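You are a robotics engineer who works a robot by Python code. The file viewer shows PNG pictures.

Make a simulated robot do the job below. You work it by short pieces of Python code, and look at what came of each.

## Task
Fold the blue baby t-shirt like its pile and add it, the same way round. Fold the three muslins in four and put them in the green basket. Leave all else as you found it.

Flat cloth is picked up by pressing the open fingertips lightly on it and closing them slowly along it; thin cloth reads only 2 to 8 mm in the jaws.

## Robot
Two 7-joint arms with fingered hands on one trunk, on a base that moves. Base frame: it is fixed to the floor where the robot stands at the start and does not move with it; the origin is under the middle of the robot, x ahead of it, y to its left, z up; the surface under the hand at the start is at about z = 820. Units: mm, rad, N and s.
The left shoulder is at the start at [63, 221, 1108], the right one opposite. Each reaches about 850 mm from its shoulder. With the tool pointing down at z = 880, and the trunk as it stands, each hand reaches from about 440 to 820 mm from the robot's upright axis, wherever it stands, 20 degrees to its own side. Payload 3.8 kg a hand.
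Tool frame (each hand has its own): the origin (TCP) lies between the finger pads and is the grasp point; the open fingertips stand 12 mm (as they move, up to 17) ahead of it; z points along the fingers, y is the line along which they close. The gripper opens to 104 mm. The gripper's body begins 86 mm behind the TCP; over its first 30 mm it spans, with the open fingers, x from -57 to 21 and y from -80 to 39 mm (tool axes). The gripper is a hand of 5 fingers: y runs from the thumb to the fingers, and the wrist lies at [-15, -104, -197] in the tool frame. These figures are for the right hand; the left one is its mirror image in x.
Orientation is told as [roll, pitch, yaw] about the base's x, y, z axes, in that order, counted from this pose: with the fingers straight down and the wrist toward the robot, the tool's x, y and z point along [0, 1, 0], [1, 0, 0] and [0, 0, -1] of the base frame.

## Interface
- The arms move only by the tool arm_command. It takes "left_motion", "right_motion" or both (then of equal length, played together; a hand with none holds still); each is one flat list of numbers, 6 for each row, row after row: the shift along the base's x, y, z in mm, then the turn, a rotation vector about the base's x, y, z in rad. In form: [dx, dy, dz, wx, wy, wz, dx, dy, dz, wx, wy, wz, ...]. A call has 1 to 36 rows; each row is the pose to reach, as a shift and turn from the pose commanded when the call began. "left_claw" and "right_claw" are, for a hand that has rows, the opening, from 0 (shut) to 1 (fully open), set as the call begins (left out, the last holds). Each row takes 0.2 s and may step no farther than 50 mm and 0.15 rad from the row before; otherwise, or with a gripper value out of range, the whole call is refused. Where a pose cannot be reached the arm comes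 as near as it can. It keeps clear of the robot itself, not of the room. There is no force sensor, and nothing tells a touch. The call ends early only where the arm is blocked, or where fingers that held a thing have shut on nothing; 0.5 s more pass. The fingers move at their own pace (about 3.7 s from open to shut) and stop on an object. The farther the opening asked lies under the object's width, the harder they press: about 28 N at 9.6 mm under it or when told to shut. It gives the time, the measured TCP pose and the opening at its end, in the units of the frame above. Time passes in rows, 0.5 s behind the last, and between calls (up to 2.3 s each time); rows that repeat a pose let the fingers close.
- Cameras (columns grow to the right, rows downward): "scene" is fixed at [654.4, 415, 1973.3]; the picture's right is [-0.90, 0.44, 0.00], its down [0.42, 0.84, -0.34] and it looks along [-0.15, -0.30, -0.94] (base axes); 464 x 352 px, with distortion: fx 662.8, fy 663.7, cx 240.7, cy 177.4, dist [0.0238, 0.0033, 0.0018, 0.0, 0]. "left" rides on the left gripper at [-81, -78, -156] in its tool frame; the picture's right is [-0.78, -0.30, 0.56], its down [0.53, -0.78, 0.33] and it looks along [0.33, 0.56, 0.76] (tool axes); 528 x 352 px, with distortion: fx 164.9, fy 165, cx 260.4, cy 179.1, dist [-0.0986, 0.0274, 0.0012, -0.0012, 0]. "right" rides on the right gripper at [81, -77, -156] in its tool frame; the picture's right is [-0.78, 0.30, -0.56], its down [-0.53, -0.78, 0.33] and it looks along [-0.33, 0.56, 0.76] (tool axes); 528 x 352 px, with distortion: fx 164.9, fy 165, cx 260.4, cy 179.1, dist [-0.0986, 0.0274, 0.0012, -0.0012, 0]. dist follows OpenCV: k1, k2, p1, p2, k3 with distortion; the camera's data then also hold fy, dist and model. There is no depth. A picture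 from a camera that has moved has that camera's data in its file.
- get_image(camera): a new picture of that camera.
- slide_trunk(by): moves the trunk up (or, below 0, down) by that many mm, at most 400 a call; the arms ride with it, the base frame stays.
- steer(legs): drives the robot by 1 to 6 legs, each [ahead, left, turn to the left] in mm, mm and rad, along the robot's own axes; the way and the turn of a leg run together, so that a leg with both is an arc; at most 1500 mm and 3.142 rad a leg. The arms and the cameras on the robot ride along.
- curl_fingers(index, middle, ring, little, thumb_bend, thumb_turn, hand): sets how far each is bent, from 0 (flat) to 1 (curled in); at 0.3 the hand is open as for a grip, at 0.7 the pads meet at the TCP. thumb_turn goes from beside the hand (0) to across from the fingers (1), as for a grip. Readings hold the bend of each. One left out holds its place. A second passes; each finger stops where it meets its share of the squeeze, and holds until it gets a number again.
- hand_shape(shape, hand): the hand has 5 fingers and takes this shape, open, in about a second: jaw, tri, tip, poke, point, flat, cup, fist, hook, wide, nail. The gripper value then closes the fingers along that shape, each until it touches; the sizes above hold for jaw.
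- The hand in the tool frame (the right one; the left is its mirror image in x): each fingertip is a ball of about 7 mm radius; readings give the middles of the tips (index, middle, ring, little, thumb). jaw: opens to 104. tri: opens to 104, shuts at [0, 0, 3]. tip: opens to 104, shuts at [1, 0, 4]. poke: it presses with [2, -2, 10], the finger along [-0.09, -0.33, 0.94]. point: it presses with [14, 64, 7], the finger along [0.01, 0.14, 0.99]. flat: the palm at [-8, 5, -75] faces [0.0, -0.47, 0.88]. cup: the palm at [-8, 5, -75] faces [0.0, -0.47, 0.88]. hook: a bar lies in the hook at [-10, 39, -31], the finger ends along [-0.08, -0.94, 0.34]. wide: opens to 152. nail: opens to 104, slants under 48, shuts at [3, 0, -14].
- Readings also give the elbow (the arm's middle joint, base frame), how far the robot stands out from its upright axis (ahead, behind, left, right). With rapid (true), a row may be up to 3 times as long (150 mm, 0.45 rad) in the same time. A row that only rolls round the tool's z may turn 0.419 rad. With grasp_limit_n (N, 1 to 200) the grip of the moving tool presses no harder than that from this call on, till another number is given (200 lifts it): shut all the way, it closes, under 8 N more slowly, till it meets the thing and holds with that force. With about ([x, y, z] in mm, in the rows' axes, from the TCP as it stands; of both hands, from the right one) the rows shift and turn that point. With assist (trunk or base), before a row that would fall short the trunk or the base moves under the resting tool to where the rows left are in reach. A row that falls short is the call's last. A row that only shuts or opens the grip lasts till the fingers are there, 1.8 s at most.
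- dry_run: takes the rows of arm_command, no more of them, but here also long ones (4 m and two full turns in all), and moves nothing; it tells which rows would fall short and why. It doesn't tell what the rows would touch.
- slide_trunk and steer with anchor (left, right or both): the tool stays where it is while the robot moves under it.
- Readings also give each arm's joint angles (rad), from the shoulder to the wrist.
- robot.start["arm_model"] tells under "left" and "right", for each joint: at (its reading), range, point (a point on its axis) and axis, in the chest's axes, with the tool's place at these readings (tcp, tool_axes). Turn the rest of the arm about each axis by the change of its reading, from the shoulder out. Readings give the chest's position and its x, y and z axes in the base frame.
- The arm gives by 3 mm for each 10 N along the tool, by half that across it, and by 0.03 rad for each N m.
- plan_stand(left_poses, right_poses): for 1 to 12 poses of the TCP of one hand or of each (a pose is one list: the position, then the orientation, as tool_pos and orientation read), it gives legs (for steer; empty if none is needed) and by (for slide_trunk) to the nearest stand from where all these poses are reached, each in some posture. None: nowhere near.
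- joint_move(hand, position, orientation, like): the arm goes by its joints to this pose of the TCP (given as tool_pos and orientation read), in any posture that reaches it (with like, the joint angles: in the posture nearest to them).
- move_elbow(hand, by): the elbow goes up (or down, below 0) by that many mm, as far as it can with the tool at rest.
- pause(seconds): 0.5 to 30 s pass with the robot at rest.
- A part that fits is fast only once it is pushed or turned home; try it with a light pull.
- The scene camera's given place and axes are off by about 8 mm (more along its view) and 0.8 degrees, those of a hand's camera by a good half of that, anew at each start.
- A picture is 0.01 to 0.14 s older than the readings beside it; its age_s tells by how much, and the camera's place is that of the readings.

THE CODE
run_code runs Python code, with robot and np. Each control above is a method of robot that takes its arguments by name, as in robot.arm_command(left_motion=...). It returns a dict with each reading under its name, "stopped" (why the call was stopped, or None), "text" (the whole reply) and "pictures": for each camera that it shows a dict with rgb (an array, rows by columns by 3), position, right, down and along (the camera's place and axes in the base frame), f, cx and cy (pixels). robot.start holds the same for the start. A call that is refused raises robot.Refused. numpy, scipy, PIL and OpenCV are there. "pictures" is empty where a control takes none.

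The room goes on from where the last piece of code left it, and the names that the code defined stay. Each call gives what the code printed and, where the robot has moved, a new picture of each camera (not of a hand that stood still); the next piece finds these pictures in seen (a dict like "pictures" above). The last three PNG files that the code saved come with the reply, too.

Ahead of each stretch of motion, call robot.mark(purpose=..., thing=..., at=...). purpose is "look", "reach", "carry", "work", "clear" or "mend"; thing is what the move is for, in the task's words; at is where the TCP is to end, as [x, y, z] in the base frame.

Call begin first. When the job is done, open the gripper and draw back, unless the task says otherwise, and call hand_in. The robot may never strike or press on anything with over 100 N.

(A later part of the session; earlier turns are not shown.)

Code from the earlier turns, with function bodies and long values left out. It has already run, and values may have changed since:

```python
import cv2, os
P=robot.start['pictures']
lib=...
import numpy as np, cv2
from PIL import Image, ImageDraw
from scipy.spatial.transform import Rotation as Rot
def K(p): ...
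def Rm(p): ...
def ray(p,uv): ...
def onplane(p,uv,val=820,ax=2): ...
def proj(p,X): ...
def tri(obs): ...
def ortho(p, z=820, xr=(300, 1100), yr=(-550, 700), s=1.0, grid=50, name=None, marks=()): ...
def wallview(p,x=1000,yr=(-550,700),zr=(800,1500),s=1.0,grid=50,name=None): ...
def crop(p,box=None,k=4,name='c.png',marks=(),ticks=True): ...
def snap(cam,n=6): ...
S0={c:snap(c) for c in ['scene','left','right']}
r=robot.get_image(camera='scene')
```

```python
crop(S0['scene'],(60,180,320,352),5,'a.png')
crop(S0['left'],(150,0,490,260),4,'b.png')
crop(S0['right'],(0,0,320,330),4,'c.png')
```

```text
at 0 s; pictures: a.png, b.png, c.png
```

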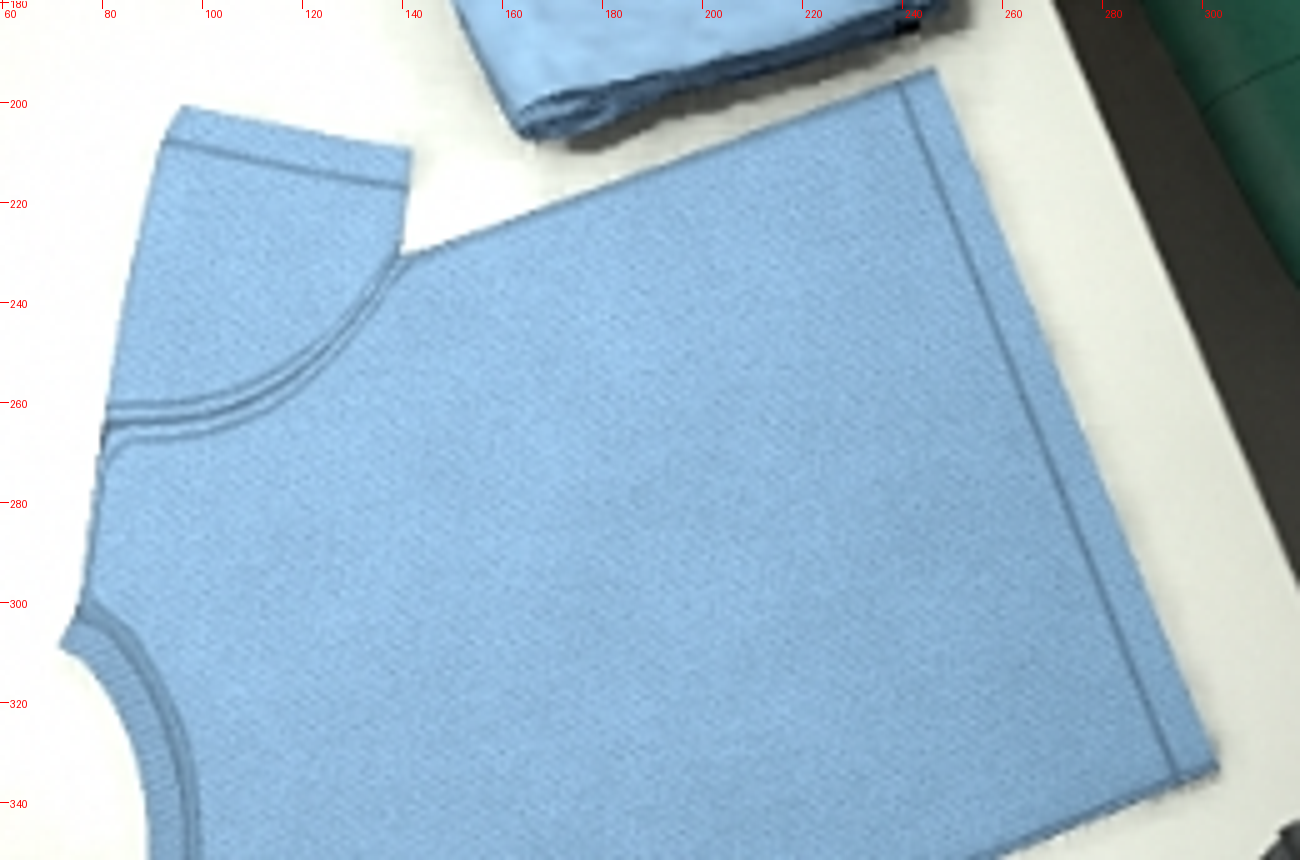

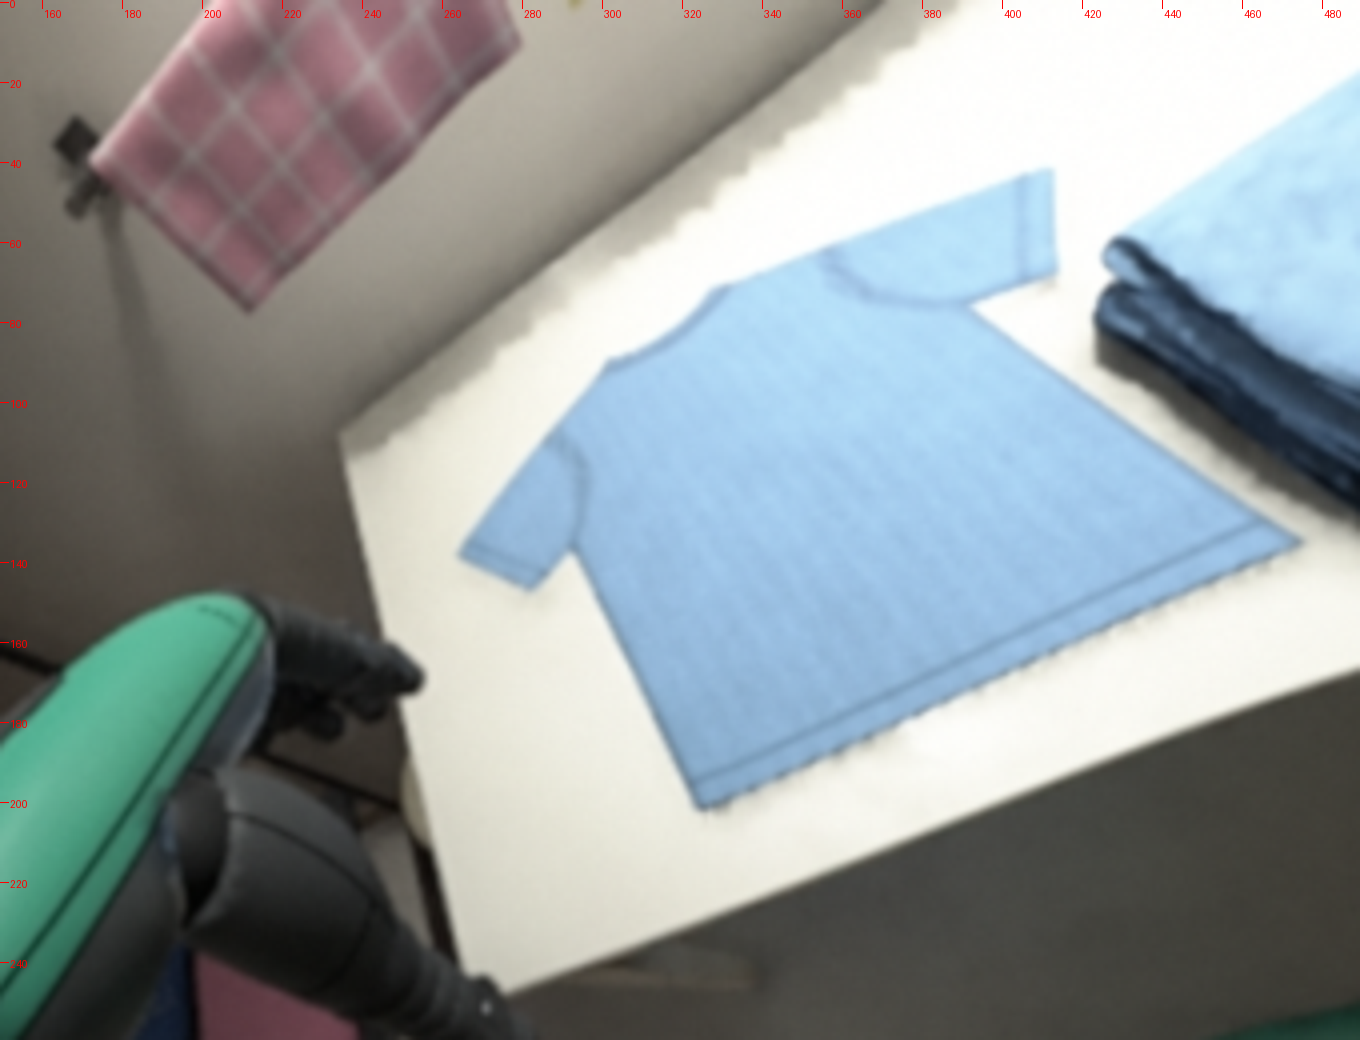

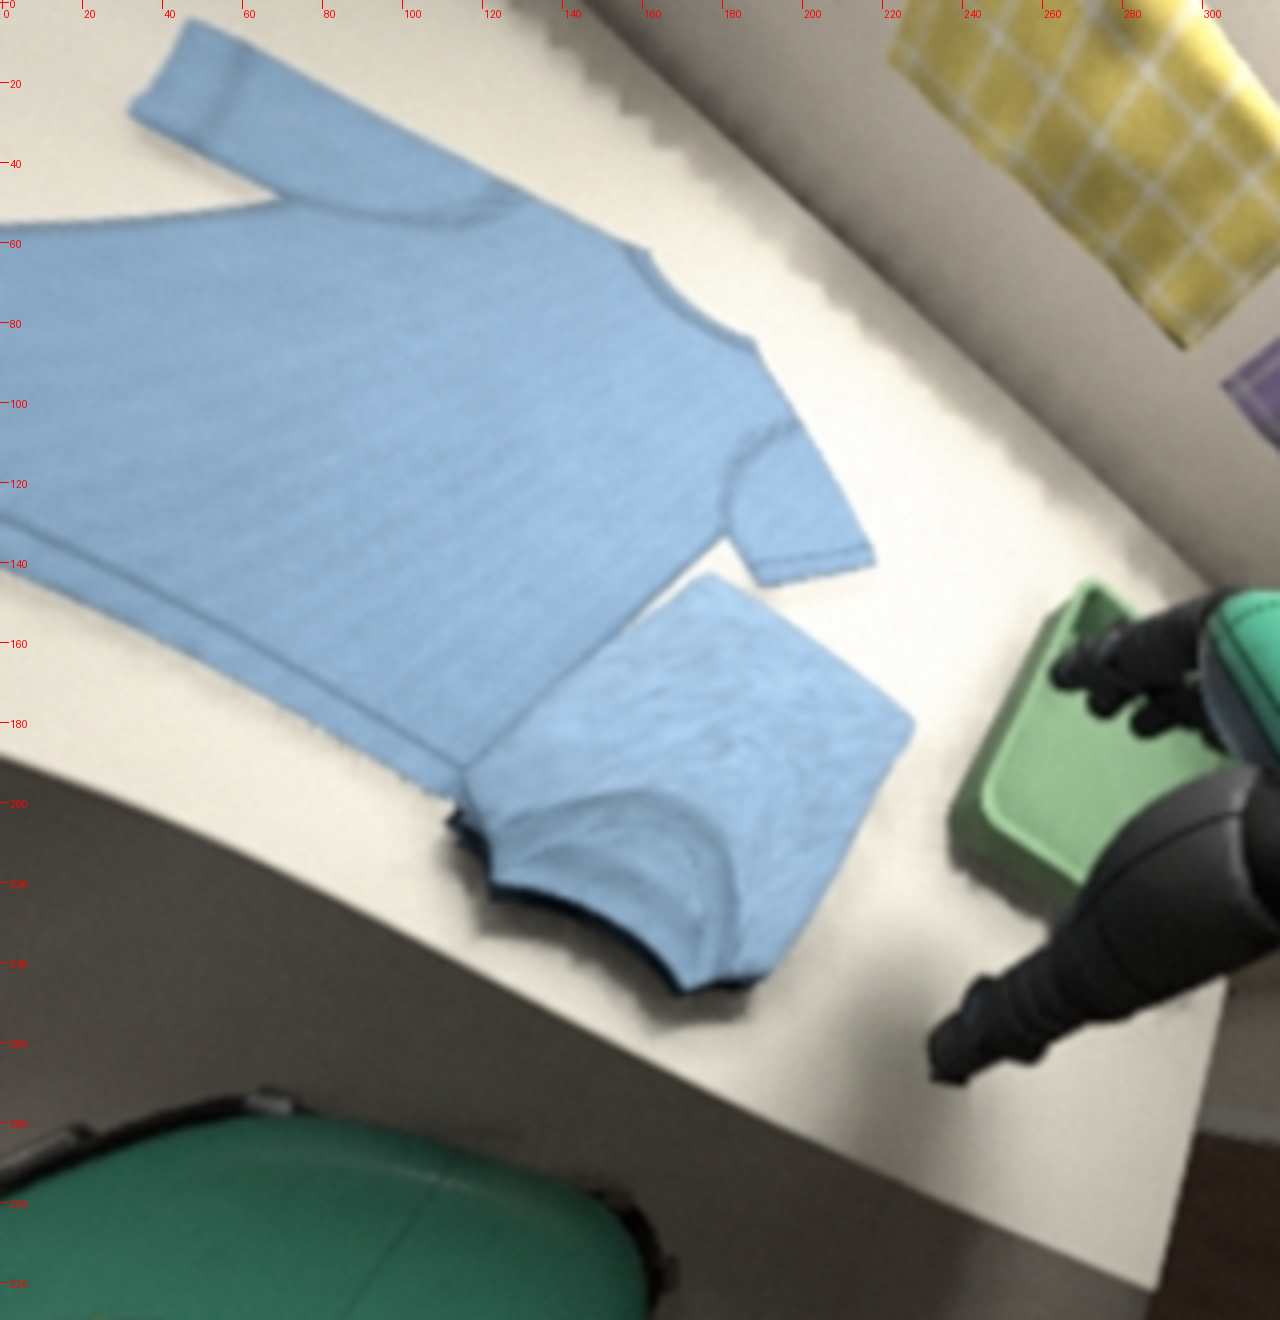

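```python
R0=np.array([[0,1,0],[1,0,0],[0,0,-1.]]).T  # columns: tool x,y,z in base
def Rtool(o): return Rot.from_euler('xyz',o).as_matrix()@R0
def tips(r,h): return np.array(r[h+'_tool_pos'])+np.array(r[h+'_fingertips'])@Rtool(r[h+'_orientation']).T
st=robot.start
print(tips(st,'left'),tips(st,'right'))
T=np.r_[tips(st,'left'),tips(st,'right')]
crop(S0['scene'],(120,0,270,110),8,'a.png',marks=T)
crop(S0['left'],(190,140,320,290),7,'b.png',marks=T)
crop(S0['right'],(210,140,340,290),7,'c.png',marks=T)
print(proj(S0['scene'],T).round(1),proj(S0['left'],T[:5]).round(1),proj(S0['right'],T[5:]).round(1))
```

```text
[[ 503.38120833  387.18586702 1024.63820516]
 [ 503.77326863  404.47669907 1023.51864466]
 [ 504.34047893  421.49955911 1027.10201021]
 [ 501.51674785  436.25070327 1046.58508719]
 [ 385.20693926  393.98856894 1025.70374562]] [[ 545.59670635  -88.68027441 1035.98038315]
 [ 545.74124138 -106.08175153 1035.51379553]
 [ 545.81960283 -123.17362933 1039.74718338]
 [ 544.30487047 -138.23192273 1058.38808963]
 [ 428.1876045   -94.6262618  1037.71475227]]
[[329.2 348. ]
 [334.9 359.8]
 [341.  371.4]
 [350.4 379.8]
 [405.  314.1]
 [160.9  82.4]
 [156.4  73.9]
 [151.7  64.1]
 [147.2  50.2]
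 [225.8  50.1]] [[253.6 169.3]
 [244.5 176.3]
 [233.7 181.7]
 [216.5 184.5]
 [281.1 262.8]] [[267.6 168.9]
 [277.  175.9]
 [287.9 181.4]
 [305.1 183.8]
 [240.4 261.6]]
at 0 s; pictures: a.png, b.png, c.png
```

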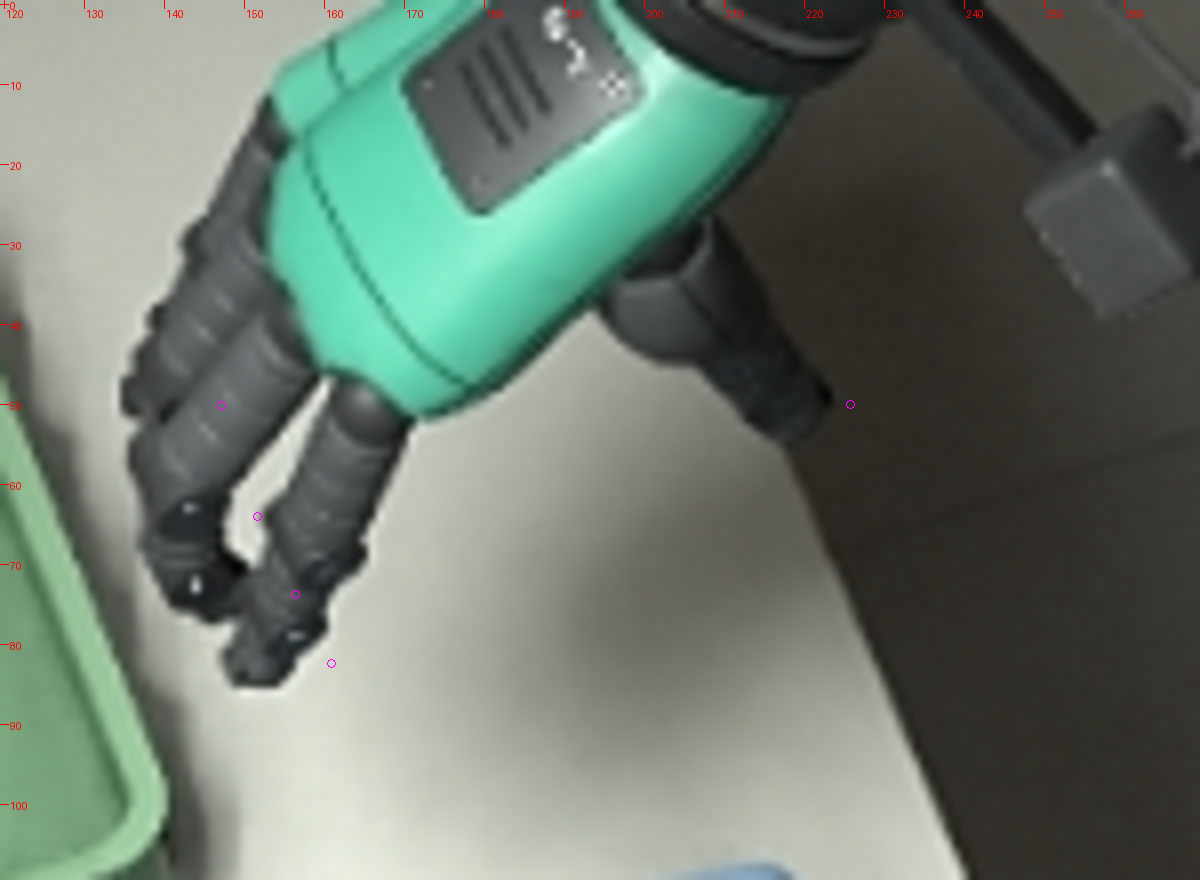

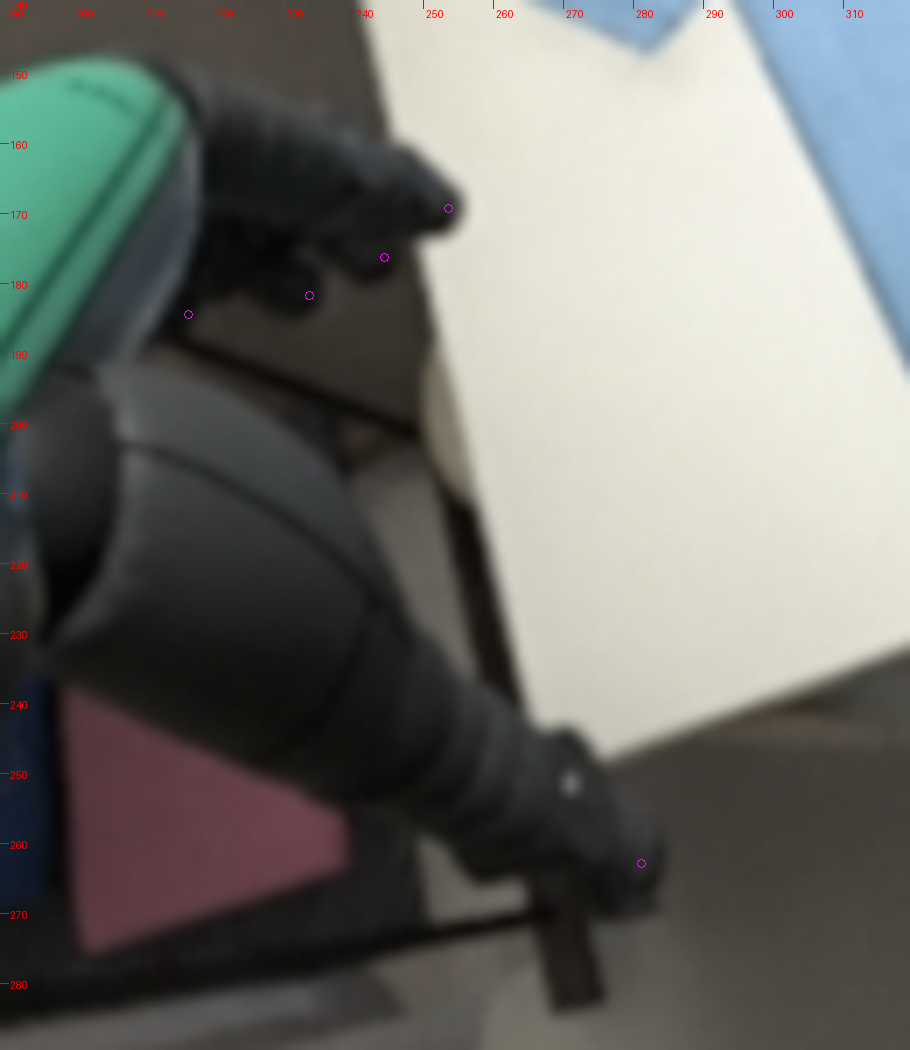

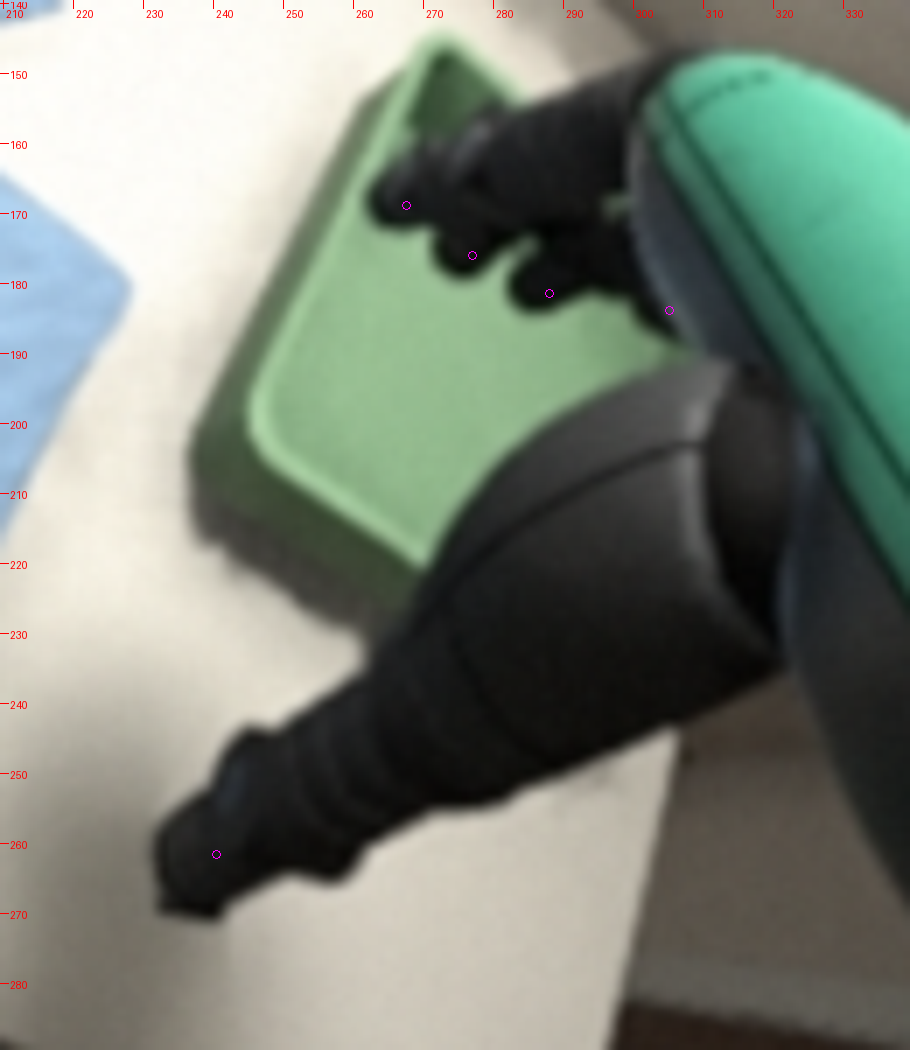

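```python
from scipy.optimize import least_squares
def corr(p,e):
    # e: 3 rot (cam axes), 3 trans (cam axes)
    M=Rm(p); q=dict(p); M2=Rot.from_rotvec(e[:3]).as_matrix()@M
    q['right'],q['down'],q['along']=M2; q['position']=np.array(p['position'],float)+M.T@e[3:]; return q
obs={'scene':{'Rst':(96.1,200.3),'Rsl':(141.9,209.1),'Rap':(139.9,230.7),'Rh':(246.5,192.9),'Lh':(303.7,333.5),'Rc':(71.3,308.9)},
'left':{'Rst':(412.75,41.25),'Rsl':(414,67.5),'Rap':(392,76),'Rh':(475.75,134.75),'Lh':(324.75,202.25),'Rc':(329,71.25),'Lc':(301.75,89.5),'Lst':(263.75,138),'Lsl':(282.25,147.5),'Lap':(292.5,136.5)},
'right':{'Rst':(218.75,140.25),'Rsl':(190,146.5),'Rap':(181.25,133.25),'Rc':(187.75,84.5),'Lc':(161.5,61.5),'Lst':(46.75,3.5),'Lsl':(31.25,27.5),'Lap':(71.5,49.5)}}
names=list(obs['left'])
TL=tips(st,'left');TR=tips(st,'right')
tipobs=[('scene',TR[0],(152.3,81),2.5),('scene',TR[4],(218.3,50),2.5),('scene',TR[1],(145,72.5),3),
('left',TL[0],(251.5,169),1),('left',TL[1],(242.3,176),1),('left',TL[2],(231,181.3),1),('left',TL[4],(278,262.5),1.5),
('right',TR[0],(266,168.2),1),('right',TR[1],(275.6,175.3),1),('right',TR[2],(286.2,180.3),1),('right',TR[4],(237.7,261.5),1.5)]
cams=['scene','left','right']
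def res(v):
    E={c:v[6*i:6*i+6] for i,c in enumerate(cams)}; z=v[18]; XY=v[19:].reshape(-1,2); out=[]
    Q={c:corr(S0[c],E[c]) for c in cams}
    for c in cams:
        for n,uv in obs[c].items():
            out+=list((proj(Q[c],[*XY[names.index(n)],z])[0]-uv)/0.7)
        sr,stt=(0.010,6) if c=='scene' else (0.008,4)
        out+=list(E[c][:3]/sr)+list(E[c][3:]/stt)
    for c,X,uv,s in tipobs: out+=list((proj(Q[c],X)[0]-uv)/s)
    out.append((z-822)/5)
    return np.array(out)
v0=np.r_[np.zeros(18),822,np.array([onplane(S0['left'],obs['left'][n])[0,:2] for n in names]).ravel()]
so=least_squares(res,v0,x_scale='jac');v=so.x
np.set_printoptions(suppress=True,precision=3,linewidth=160)
print(v[:18].reshape(3,6),v[18],so.cost); print(dict(zip(names,v[19:].reshape(-1,2).round(1).tolist())))
print(np.sqrt(np.diag(np.linalg.inv(so.jac.T@so.jac)))[18:23])
E={c:v[6*i:6*i+6] for i,c in enumerate(cams)}
SH=dict(zip(names,v[19:].reshape(-1,2)))
C0={c:corr(S0[c],E[c]) for c in cams}
for c in C0: ortho(C0[c],z=v[18],name=f'o_{c}.png',s=1.2,yr=(-500,600))
```

```text
[[-0.001 -0.011  0.01   3.099 -0.002  4.941]
 [ 0.005  0.002  0.003  3.199 -0.354  1.564]
 [ 0.003 -0.003 -0.011  1.877  0.338  1.036]] 822.9560047232362 9.780876625586384
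{'Rst': [709.1, -24.8], 'Rsl': [641.8, 25.5], 'Rap': [660.2, 60.9], 'Rh': [456.9, 80.0], 'Lh': [481.4, 346.8], 'Rc': [817.7, 136.0], 'Lc': [826.9, 226.1], 'Lst': [751.4, 407.1], 'Lsl': [677.5, 370.9], 'Lap': [688.2, 328.3]}
[2.926 2.458 1.723 2.141 1.472]
at 0 s; pictures: o_scene.png, o_left.png, o_right.png
```

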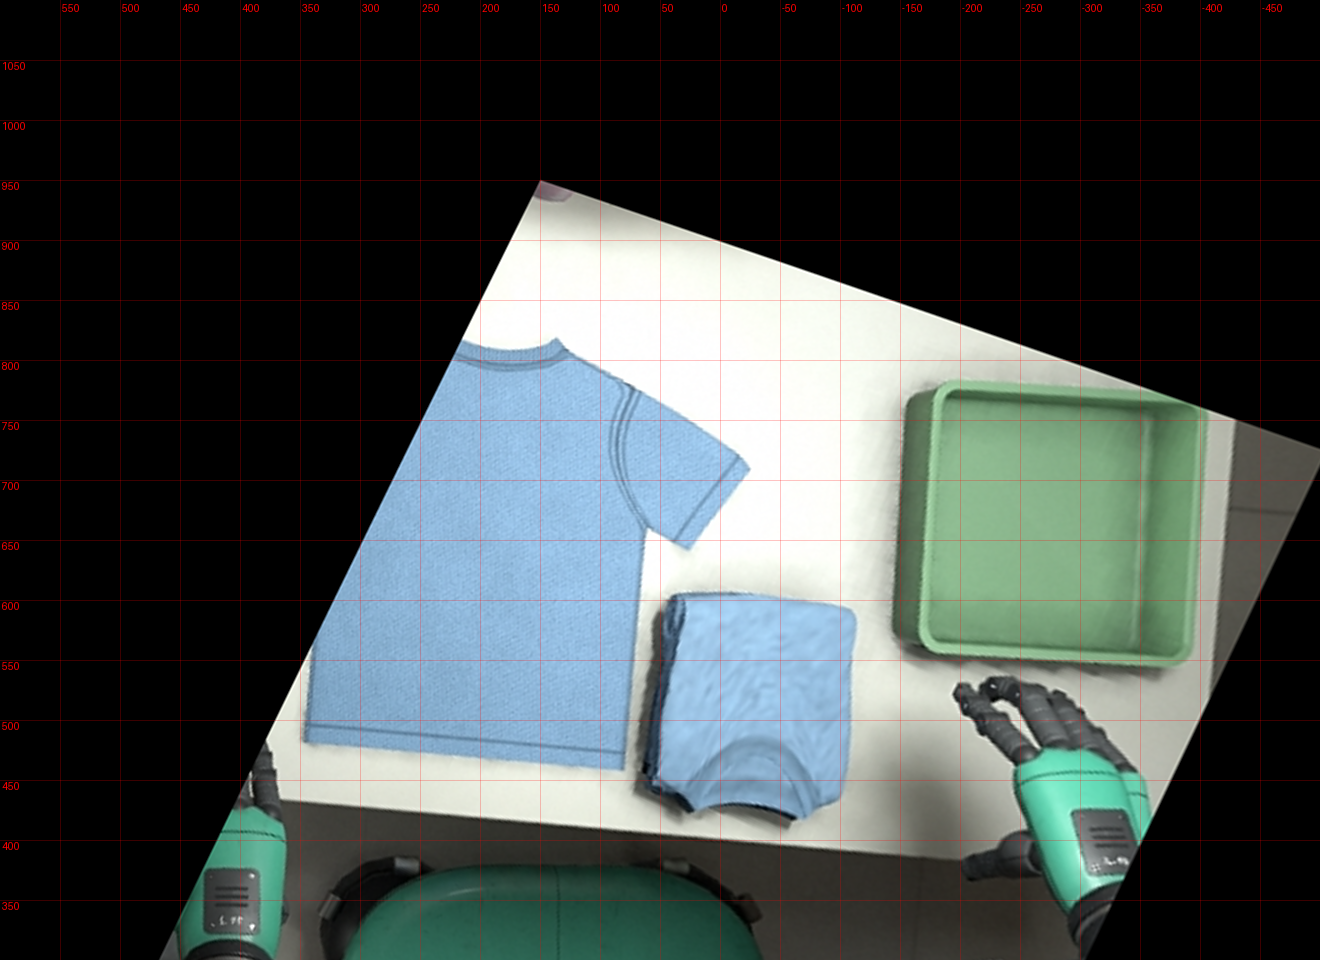

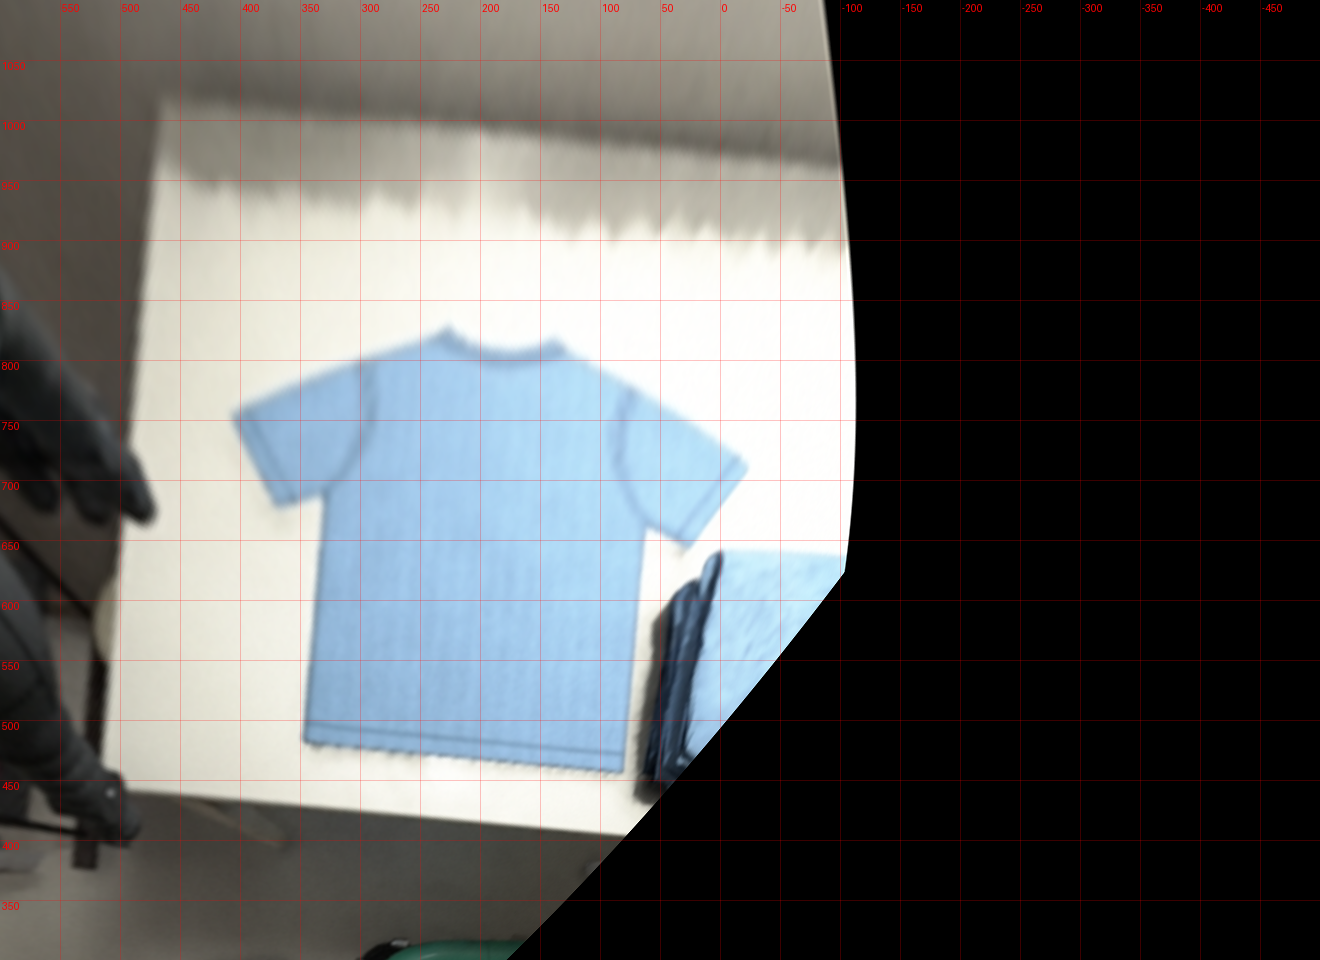

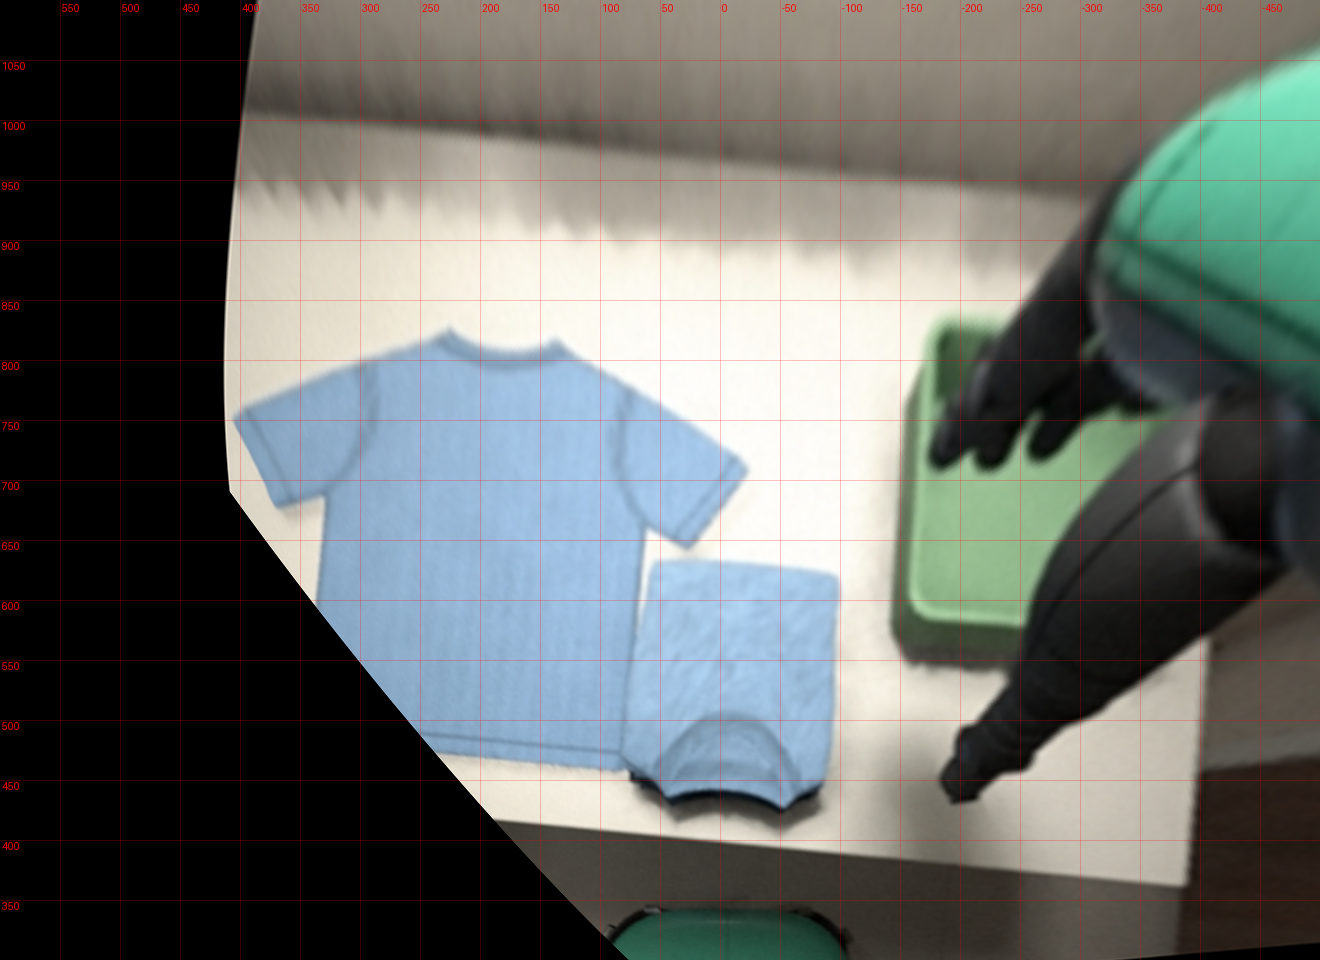

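```python
TH=-0.092
U=np.array([np.cos(TH),np.sin(TH),0]);V=np.array([-np.sin(TH),np.cos(TH),0]);Z=np.array([0,0,1.])
def uvz(X):
    X=np.array(X,float); 
    if X.shape[-1]==2: X=np.concatenate([X,np.zeros(X.shape[:-1]+(1,))],-1)
    return np.stack([X@U,X@V,X[...,2]],-1)
def xyz(a):
    a=np.array(a,float); return a[...,0:1]*U+a[...,1:2]*V+a[...,2:3]*Z
for n in SH: print(n,uvz(SH[n]).round(1))
for n,o in {'pile far right':[('scene',(138.5,134)),('right',(228,180))],'pile far left':[('scene',(163,201)),('right',(176,142.5)),('left',(429,58))],
 'pile collar R':[('scene',(230,116.5)),('right',(170.5,246.5))],'pile collar L':[('scene',(248,158)),('right',(122.5,219))],
 'pile neck':[('scene',(204.5,141)),('right',(163,197))],
 'pile near L':[('scene',(242,179)),('left',(508,105)),('right',(115,193))],'pile near R':[('scene',(216,107.5)),('right',(190,243))],
 'basket nearL rim':[('scene',(138.5,105)),('right',(247,203))],'basket farL rim':[('scene',(30,142)),('right',(272.5,145.5))],
 'yellow LL':[('left',(293,1)),('right',(221.5,15))],'pink LR':[('left',(279.5,10)),('scene',(8,347))]}.items():
    X,e=tri([(C0[c],uv) for c,uv in o]); print(n,X.round(1),uvz(X).round(1),np.round(e,1))
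def onu(p,uv,u):
    d=ray(p,uv);o=np.array(p['position']);t=(u-o@U)/(d@U);return uvz(o+d*t[:,None])
print('table back',uvz(onplane(C0['left'],[(234,108),(365,0)],821)),uvz(onplane(C0['right'],[(149,0),(303,146)],821)))
print('table front',uvz(onplane(C0['left'],[(276,248),(490,166)],821)),uvz(onplane(C0['right'],[(0,187.5),(289,321)],821)))
for u in (880,900,920,940,965):
    print(u,'L',onu(C0['left'],[(171.5,39),(211.5,78),(279.5,10),(167,51),(168,35)],u)[:,1:].round(0).tolist(),'R',onu(C0['right'],[(221.5,15),(296,87),(337,49),(346,61),(304.5,95.5),(354.5,155.5),(399,136),(400,145),(399,124)],u)[:,1:].round(0).tolist())
crop(S0['scene'],(0,300,50,352),12,'a.png')
crop(S0['left'],(150,0,310,90),8,'b.png')
```

```text
Rst [708.4  40.5   0. ]
Rsl [636.7  84.3   0. ]
Rap [651.8 121.3   0. ]
Rh [447.6 121.6   0. ]
Lh [447.5 389.6   0. ]
Rc [801.8 210.5   0. ]
Lc [802.6 301.1   0. ]
Lst [710.8 474.4   0. ]
Lsl [640.5 431.6   0. ]
Lap [655.1 390.1   0. ]
pile far right [590.9 -87.2 874.8] [596.4 -32.5 874.8] [1.7 1.7]
pile far left [601.2  45.3 875.4] [594.5 100.3 875.4] [1.8 1.4 1.6]
pile collar R [426.6 -48.6 872.2] [429.2  -9.2 872.2] [2. 2.]
pile collar L [434.   37.2 872. ] [428.7  77.  872. ] [0.6 0.6]
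pile neck [489.5  -2.7 914.4] [487.7  42.3 914.4] [9.5 9.5]
pile near L [461.9  69.  873.7] [453.6 111.2 873.7] [0.6 0.8 0.8]
pile near R [442.9 -74.7 875.3] [447.9 -33.7 875.3] [1.5 1.5]
basket nearL rim [ 568.5 -149.4  865.5] [579.8 -96.5 865.5] [2.4 2.4]
basket farL rim [ 770.9 -159.7  872.5] [782.3 -88.2 872.5] [0.3 0.3]
yellow LL [ 890.4  137.1 1000.2] [ 874.1  218.3 1000.2] [1.8 1.8]
pink LR [ 887.5  183.8 1009.6] [ 866.8  264.5 1009.6] [8.5 8.5]
table back [[972.821 557.834 821.   ]
 [990.23   -9.398 821.   ]] [[ 983.831  489.337  821.   ]
 [ 966.811 -226.719  821.   ]]
table front [[394.66  532.117 821.   ]
 [395.883 143.363 821.   ]] [[ 398.869  228.026  821.   ]
 [ 398.618 -356.151  821.   ]]
880 L [[508.0, 1132.0], [507.0, 1000.0], [254.0, 1007.0], [540.0, 1125.0], [507.0, 1142.0]] R [[221.0, 996.0], [-28.0, 1001.0], [-33.0, 1126.0], [-67.0, 1126.0], [-61.0, 1002.0], [-316.0, 993.0], [-319.0, 1124.0], [-349.0, 1114.0], [-283.0, 1139.0]]
900 L [[514.0, 1131.0], [513.0, 993.0], [250.0, 1000.0], [547.0, 1123.0], [513.0, 1141.0]] R [[229.0, 987.0], [-30.0, 993.0], [-36.0, 1124.0], [-71.0, 1123.0], [-65.0, 994.0], [-331.0, 985.0], [-333.0, 1121.0], [-365.0, 1110.0], [-296.0, 1136.0]]
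920 L [[520.0, 1129.0], [519.0, 986.0], [247.0, 994.0], [554.0, 1121.0], [519.0, 1139.0]] R [[238.0, 979.0], [-32.0, 985.0], [-38.0, 1121.0], [-74.0, 1120.0], [-68.0, 986.0], [-345.0, 976.0], [-348.0, 1118.0], [-381.0, 1107.0], [-309.0, 1134.0]]
940 L [[526.0, 1127.0], [525.0, 980.0], [244.0, 987.0], [561.0, 1119.0], [525.0, 1138.0]] R [[246.0, 970.0], [-35.0, 977.0], [-41.0, 1118.0], [-78.0, 1117.0], [-72.0, 978.0], [-360.0, 967.0], [-362.0, 1114.0], [-396.0, 1103.0], [-322.0, 1131.0]]
965 L [[534.0, 1125.0], [532.0, 971.0], [240.0, 979.0], [570.0, 1116.0], [533.0, 1136.0]] R [[257.0, 959.0], [-37.0, 966.0], [-44.0, 1114.0], [-83.0, 1113.0], [-76.0, 967.0], [-378.0, 956.0], [-380.0, 1111.0], [-416.0, 1099.0], [-339.0, 1128.0]]
at 0 s; pictures: a.png, b.png
```

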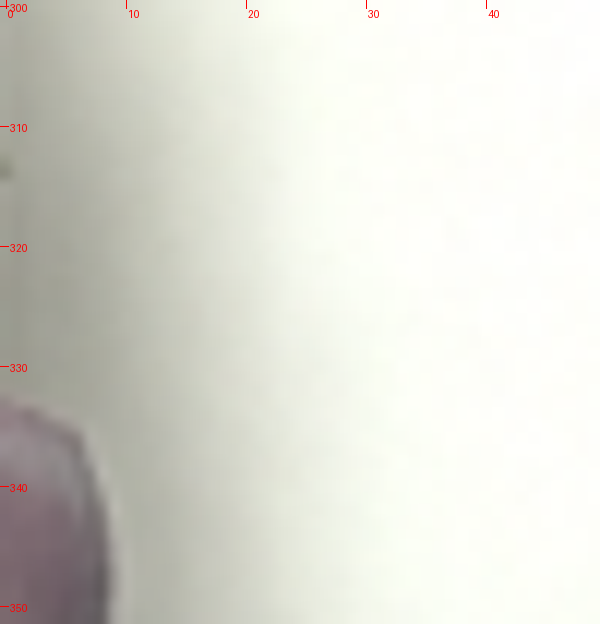

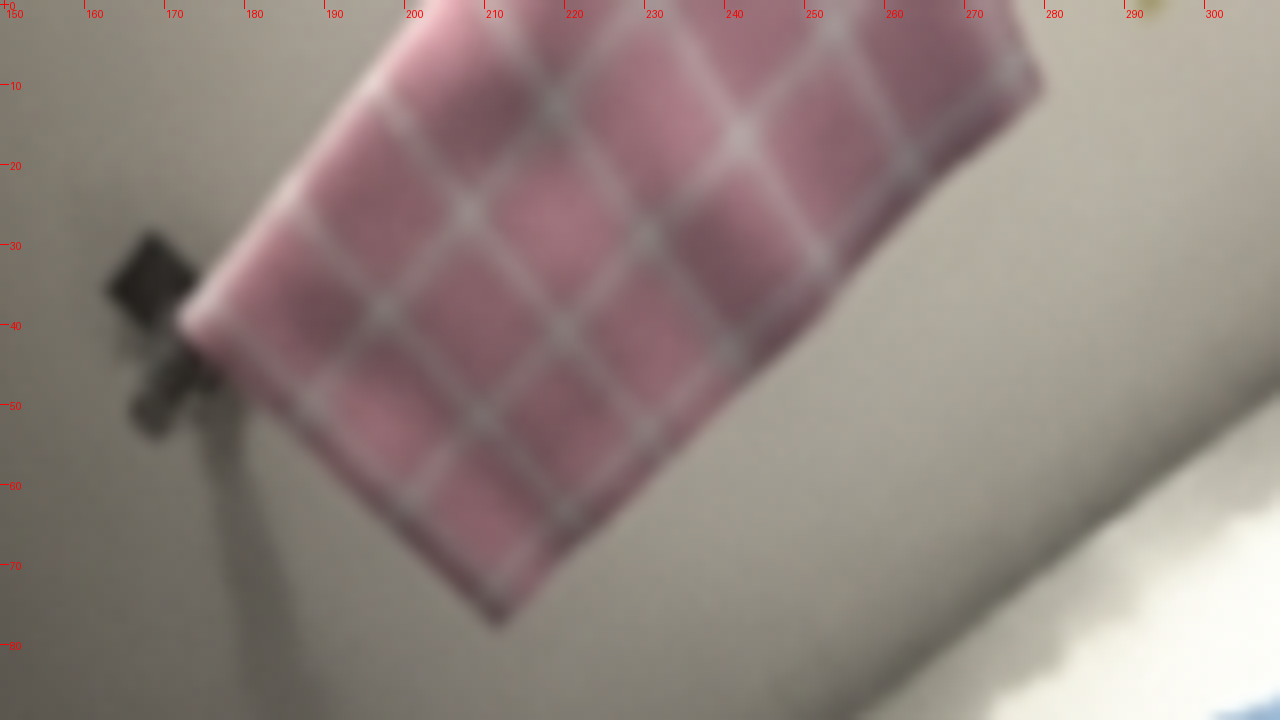

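```python
def orthoT(p,z=822,ur=(380,1000),vr=(-380,570),s=1.3,grid=50,name=None,marks=(),gain=1):
    W=int((vr[1]-vr[0])*s);H=int((ur[1]-ur[0])*s)
    vv,uu=np.meshgrid(vr[1]-(np.arange(W)+.5)/s,ur[1]-(np.arange(H)+.5)/s)
    uv=proj(p,xyz(np.c_[uu.ravel(),vv.ravel(),np.full(uu.size,z)]))
    uv=np.nan_to_num(uv,nan=-99).astype(np.float32).reshape(H,W,2)
    a=cv2.remap(p['rgb'],uv[...,0],uv[...,1],cv2.INTER_CUBIC)
    if gain!=1: a=(255*(a/255.)**(1/gain)).astype(np.uint8)
    im=Image.fromarray(a)
    if grid:
        d=ImageDraw.Draw(im,'RGBA')
        for x in range(int(np.ceil(ur[0]/grid)*grid),ur[1],grid):
            v=(ur[1]-x)*s; d.line([(0,v),(W,v)],fill=(255,0,0,50)); d.text((2,v),str(x),fill=(255,0,0,255))
        for y in range(int(np.ceil(vr[0]/grid)*grid),vr[1],grid):
            u=(vr[1]-y)*s; d.line([(u,0),(u,H)],fill=(255,0,0,50)); d.text((u+2,2),str(y),fill=(255,0,0,255))
        for m in marks:
            u=(vr[1]-m[1])*s;v=(ur[1]-m[0])*s; d.ellipse([u-4,v-4,u+4,v+4],outline=(255,0,255,255))
    if name: im.save(name)
    return im
orthoT(C0['left'],z=20,ur=(-500,1100),vr=(-400,1500),s=.7,grid=100,name='a.png',gain=1.7)
orthoT(C0['scene'],z=872,ur=(400,640),vr=(-80,160),s=4,grid=20,name='b.png')
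orthoT(C0['right'],z=872,ur=(400,640),vr=(-80,160),s=4,grid=20,name='c.png')
```

```text
at 0 s; pictures: a.png, b.png, c.png
```

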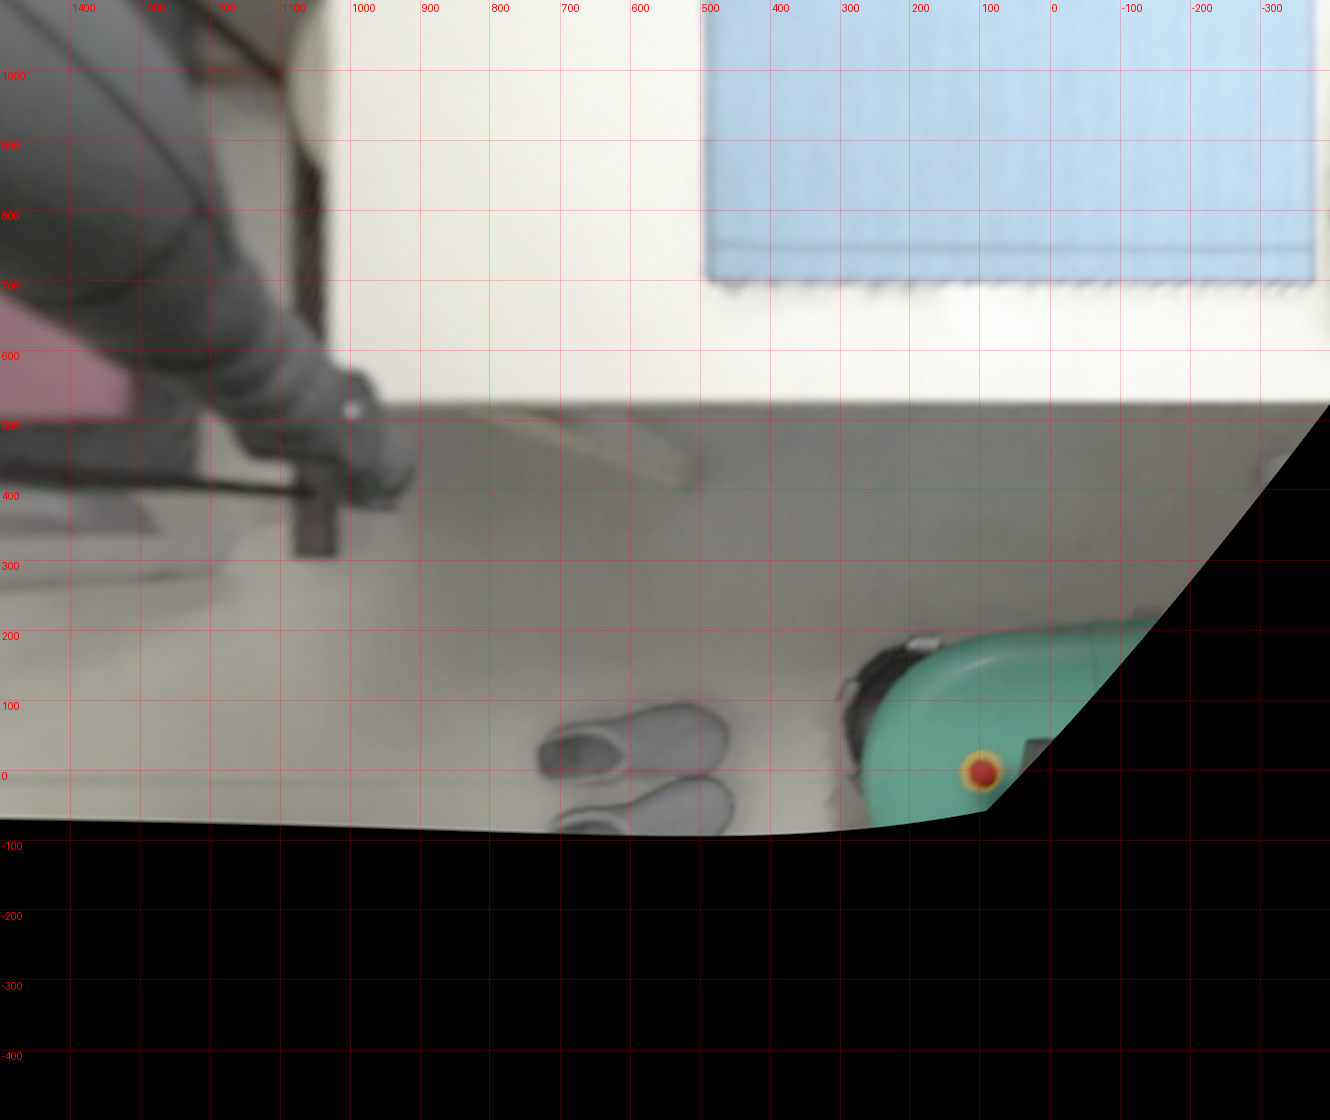

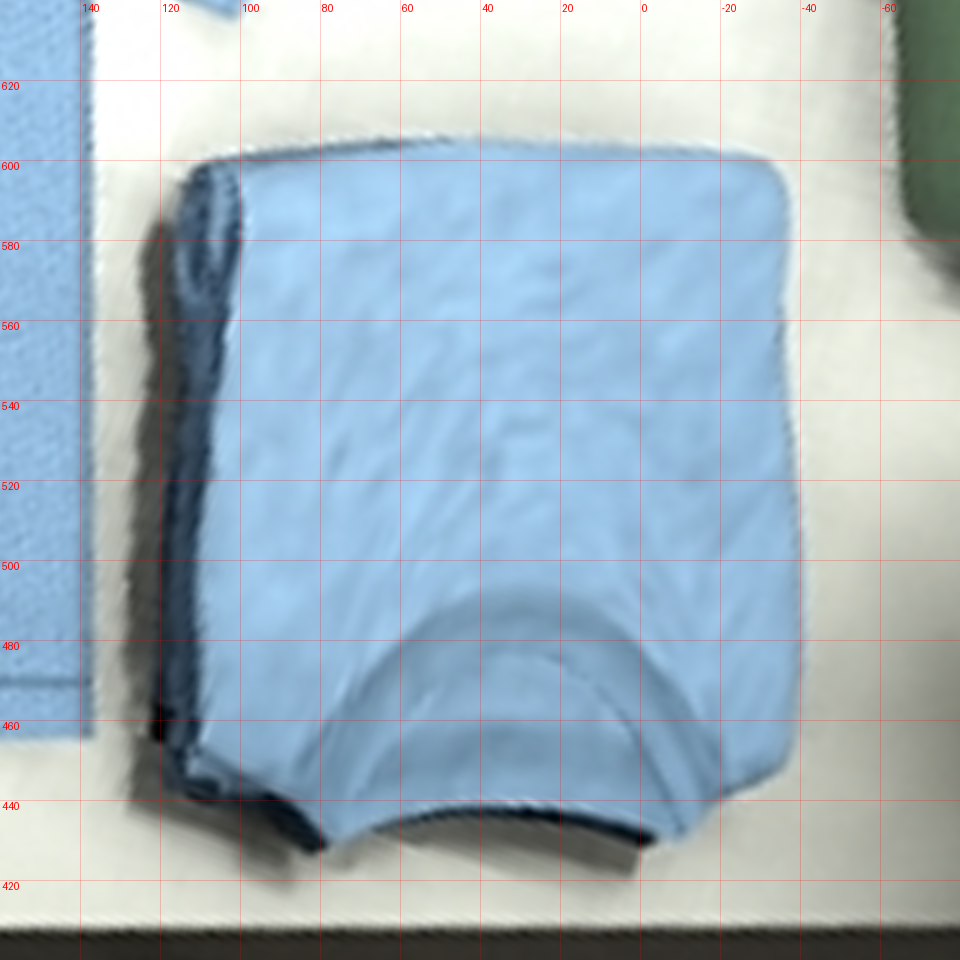

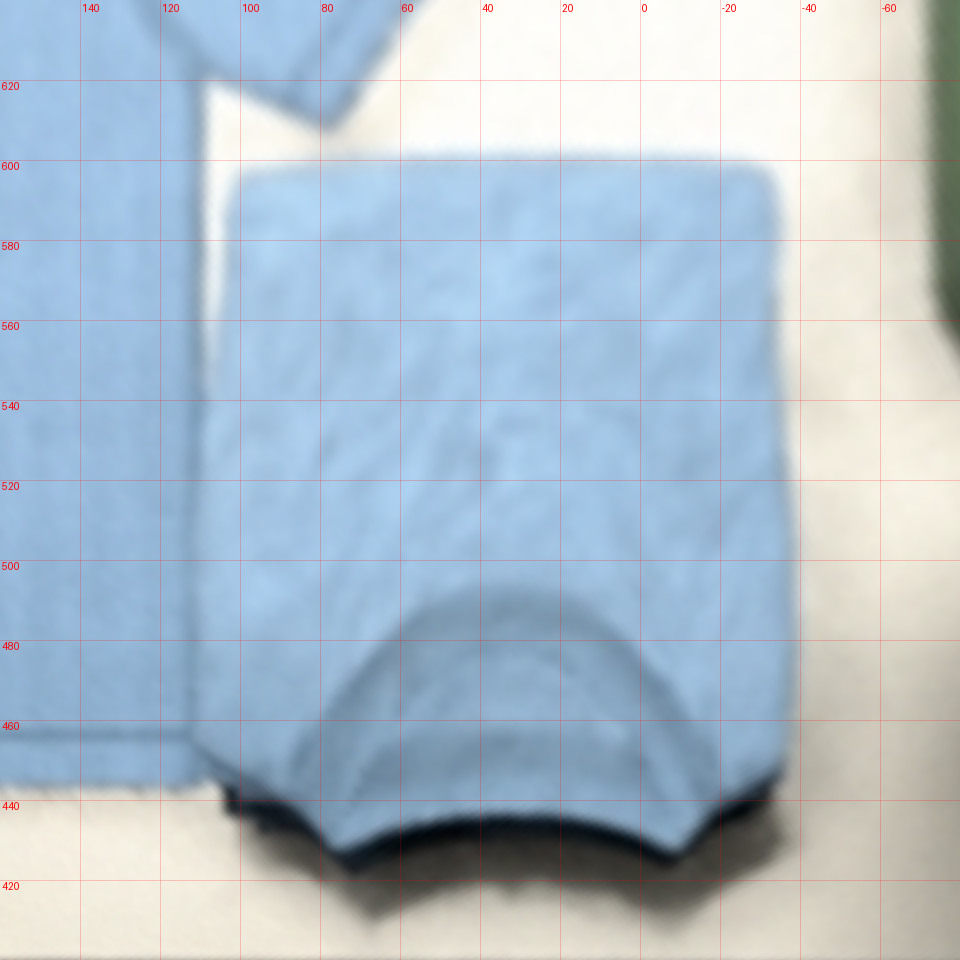

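```python
def Rt(yaw=0,roll=0,pitch=0):
    # table-frame: yaw about z first, then pitch about v, then roll about u
    return Rot.from_rotvec(TH*Z).as_matrix()@Rot.from_rotvec([roll,0,0]).as_matrix()@Rot.from_rotvec([0,pitch,0]).as_matrix()@Rot.from_rotvec([0,0,yaw]).as_matrix()
def pose(u,v,z,yaw=0,roll=0,pitch=0):
    return list(map(float,np.r_[xyz([u,v,z]),Rot.from_matrix(Rt(yaw,roll,pitch)).as_euler('xyz')]))
def ps(L,R):
    kw={}
    if L: kw['left_poses']=L
    if R: kw['right_poses']=R
    r=robot.plan_stand(**kw); print(r['text'])
ps([pose(475,136,832),pose(475,226,845,roll=-.5)],[pose(690,72,832,yaw=-.2),pose(690,290,845,yaw=.2,roll=-.4)])
ps([pose(690,440,832,yaw=.2),pose(690,222,850,yaw=-.2,roll=.4)],[pose(475,376,832),pose(475,286,845,roll=.5)])
ps([pose(770,315,832,yaw=-1.2),pose(460,315,850,yaw=-1.2,pitch=-.5)],[pose(770,195,832,yaw=1.2),pose(460,195,850,yaw=1.2,pitch=-.5)])
ps([pose(885,480,1130)],[pose(885,285,1130)])
ps([pose(885,-90,1130)],[pose(885,-290,1130)])
```

```text
legs: [[150.0, 225.0, 0.0]]
by: 0.0
legs: [[150.0, 150.0, 0.0]]
by: 0.0
legs: [[225.0, 75.0, 0.0]]
by: 100.0
legs: [[300.0, 150.0, 0.0]]
by: 0.0
legs: [[600.0, -675.0, 0.0], [0.0, 0.0, 0.524]]
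by: 100.0
at 0 s; pictures: scene
```

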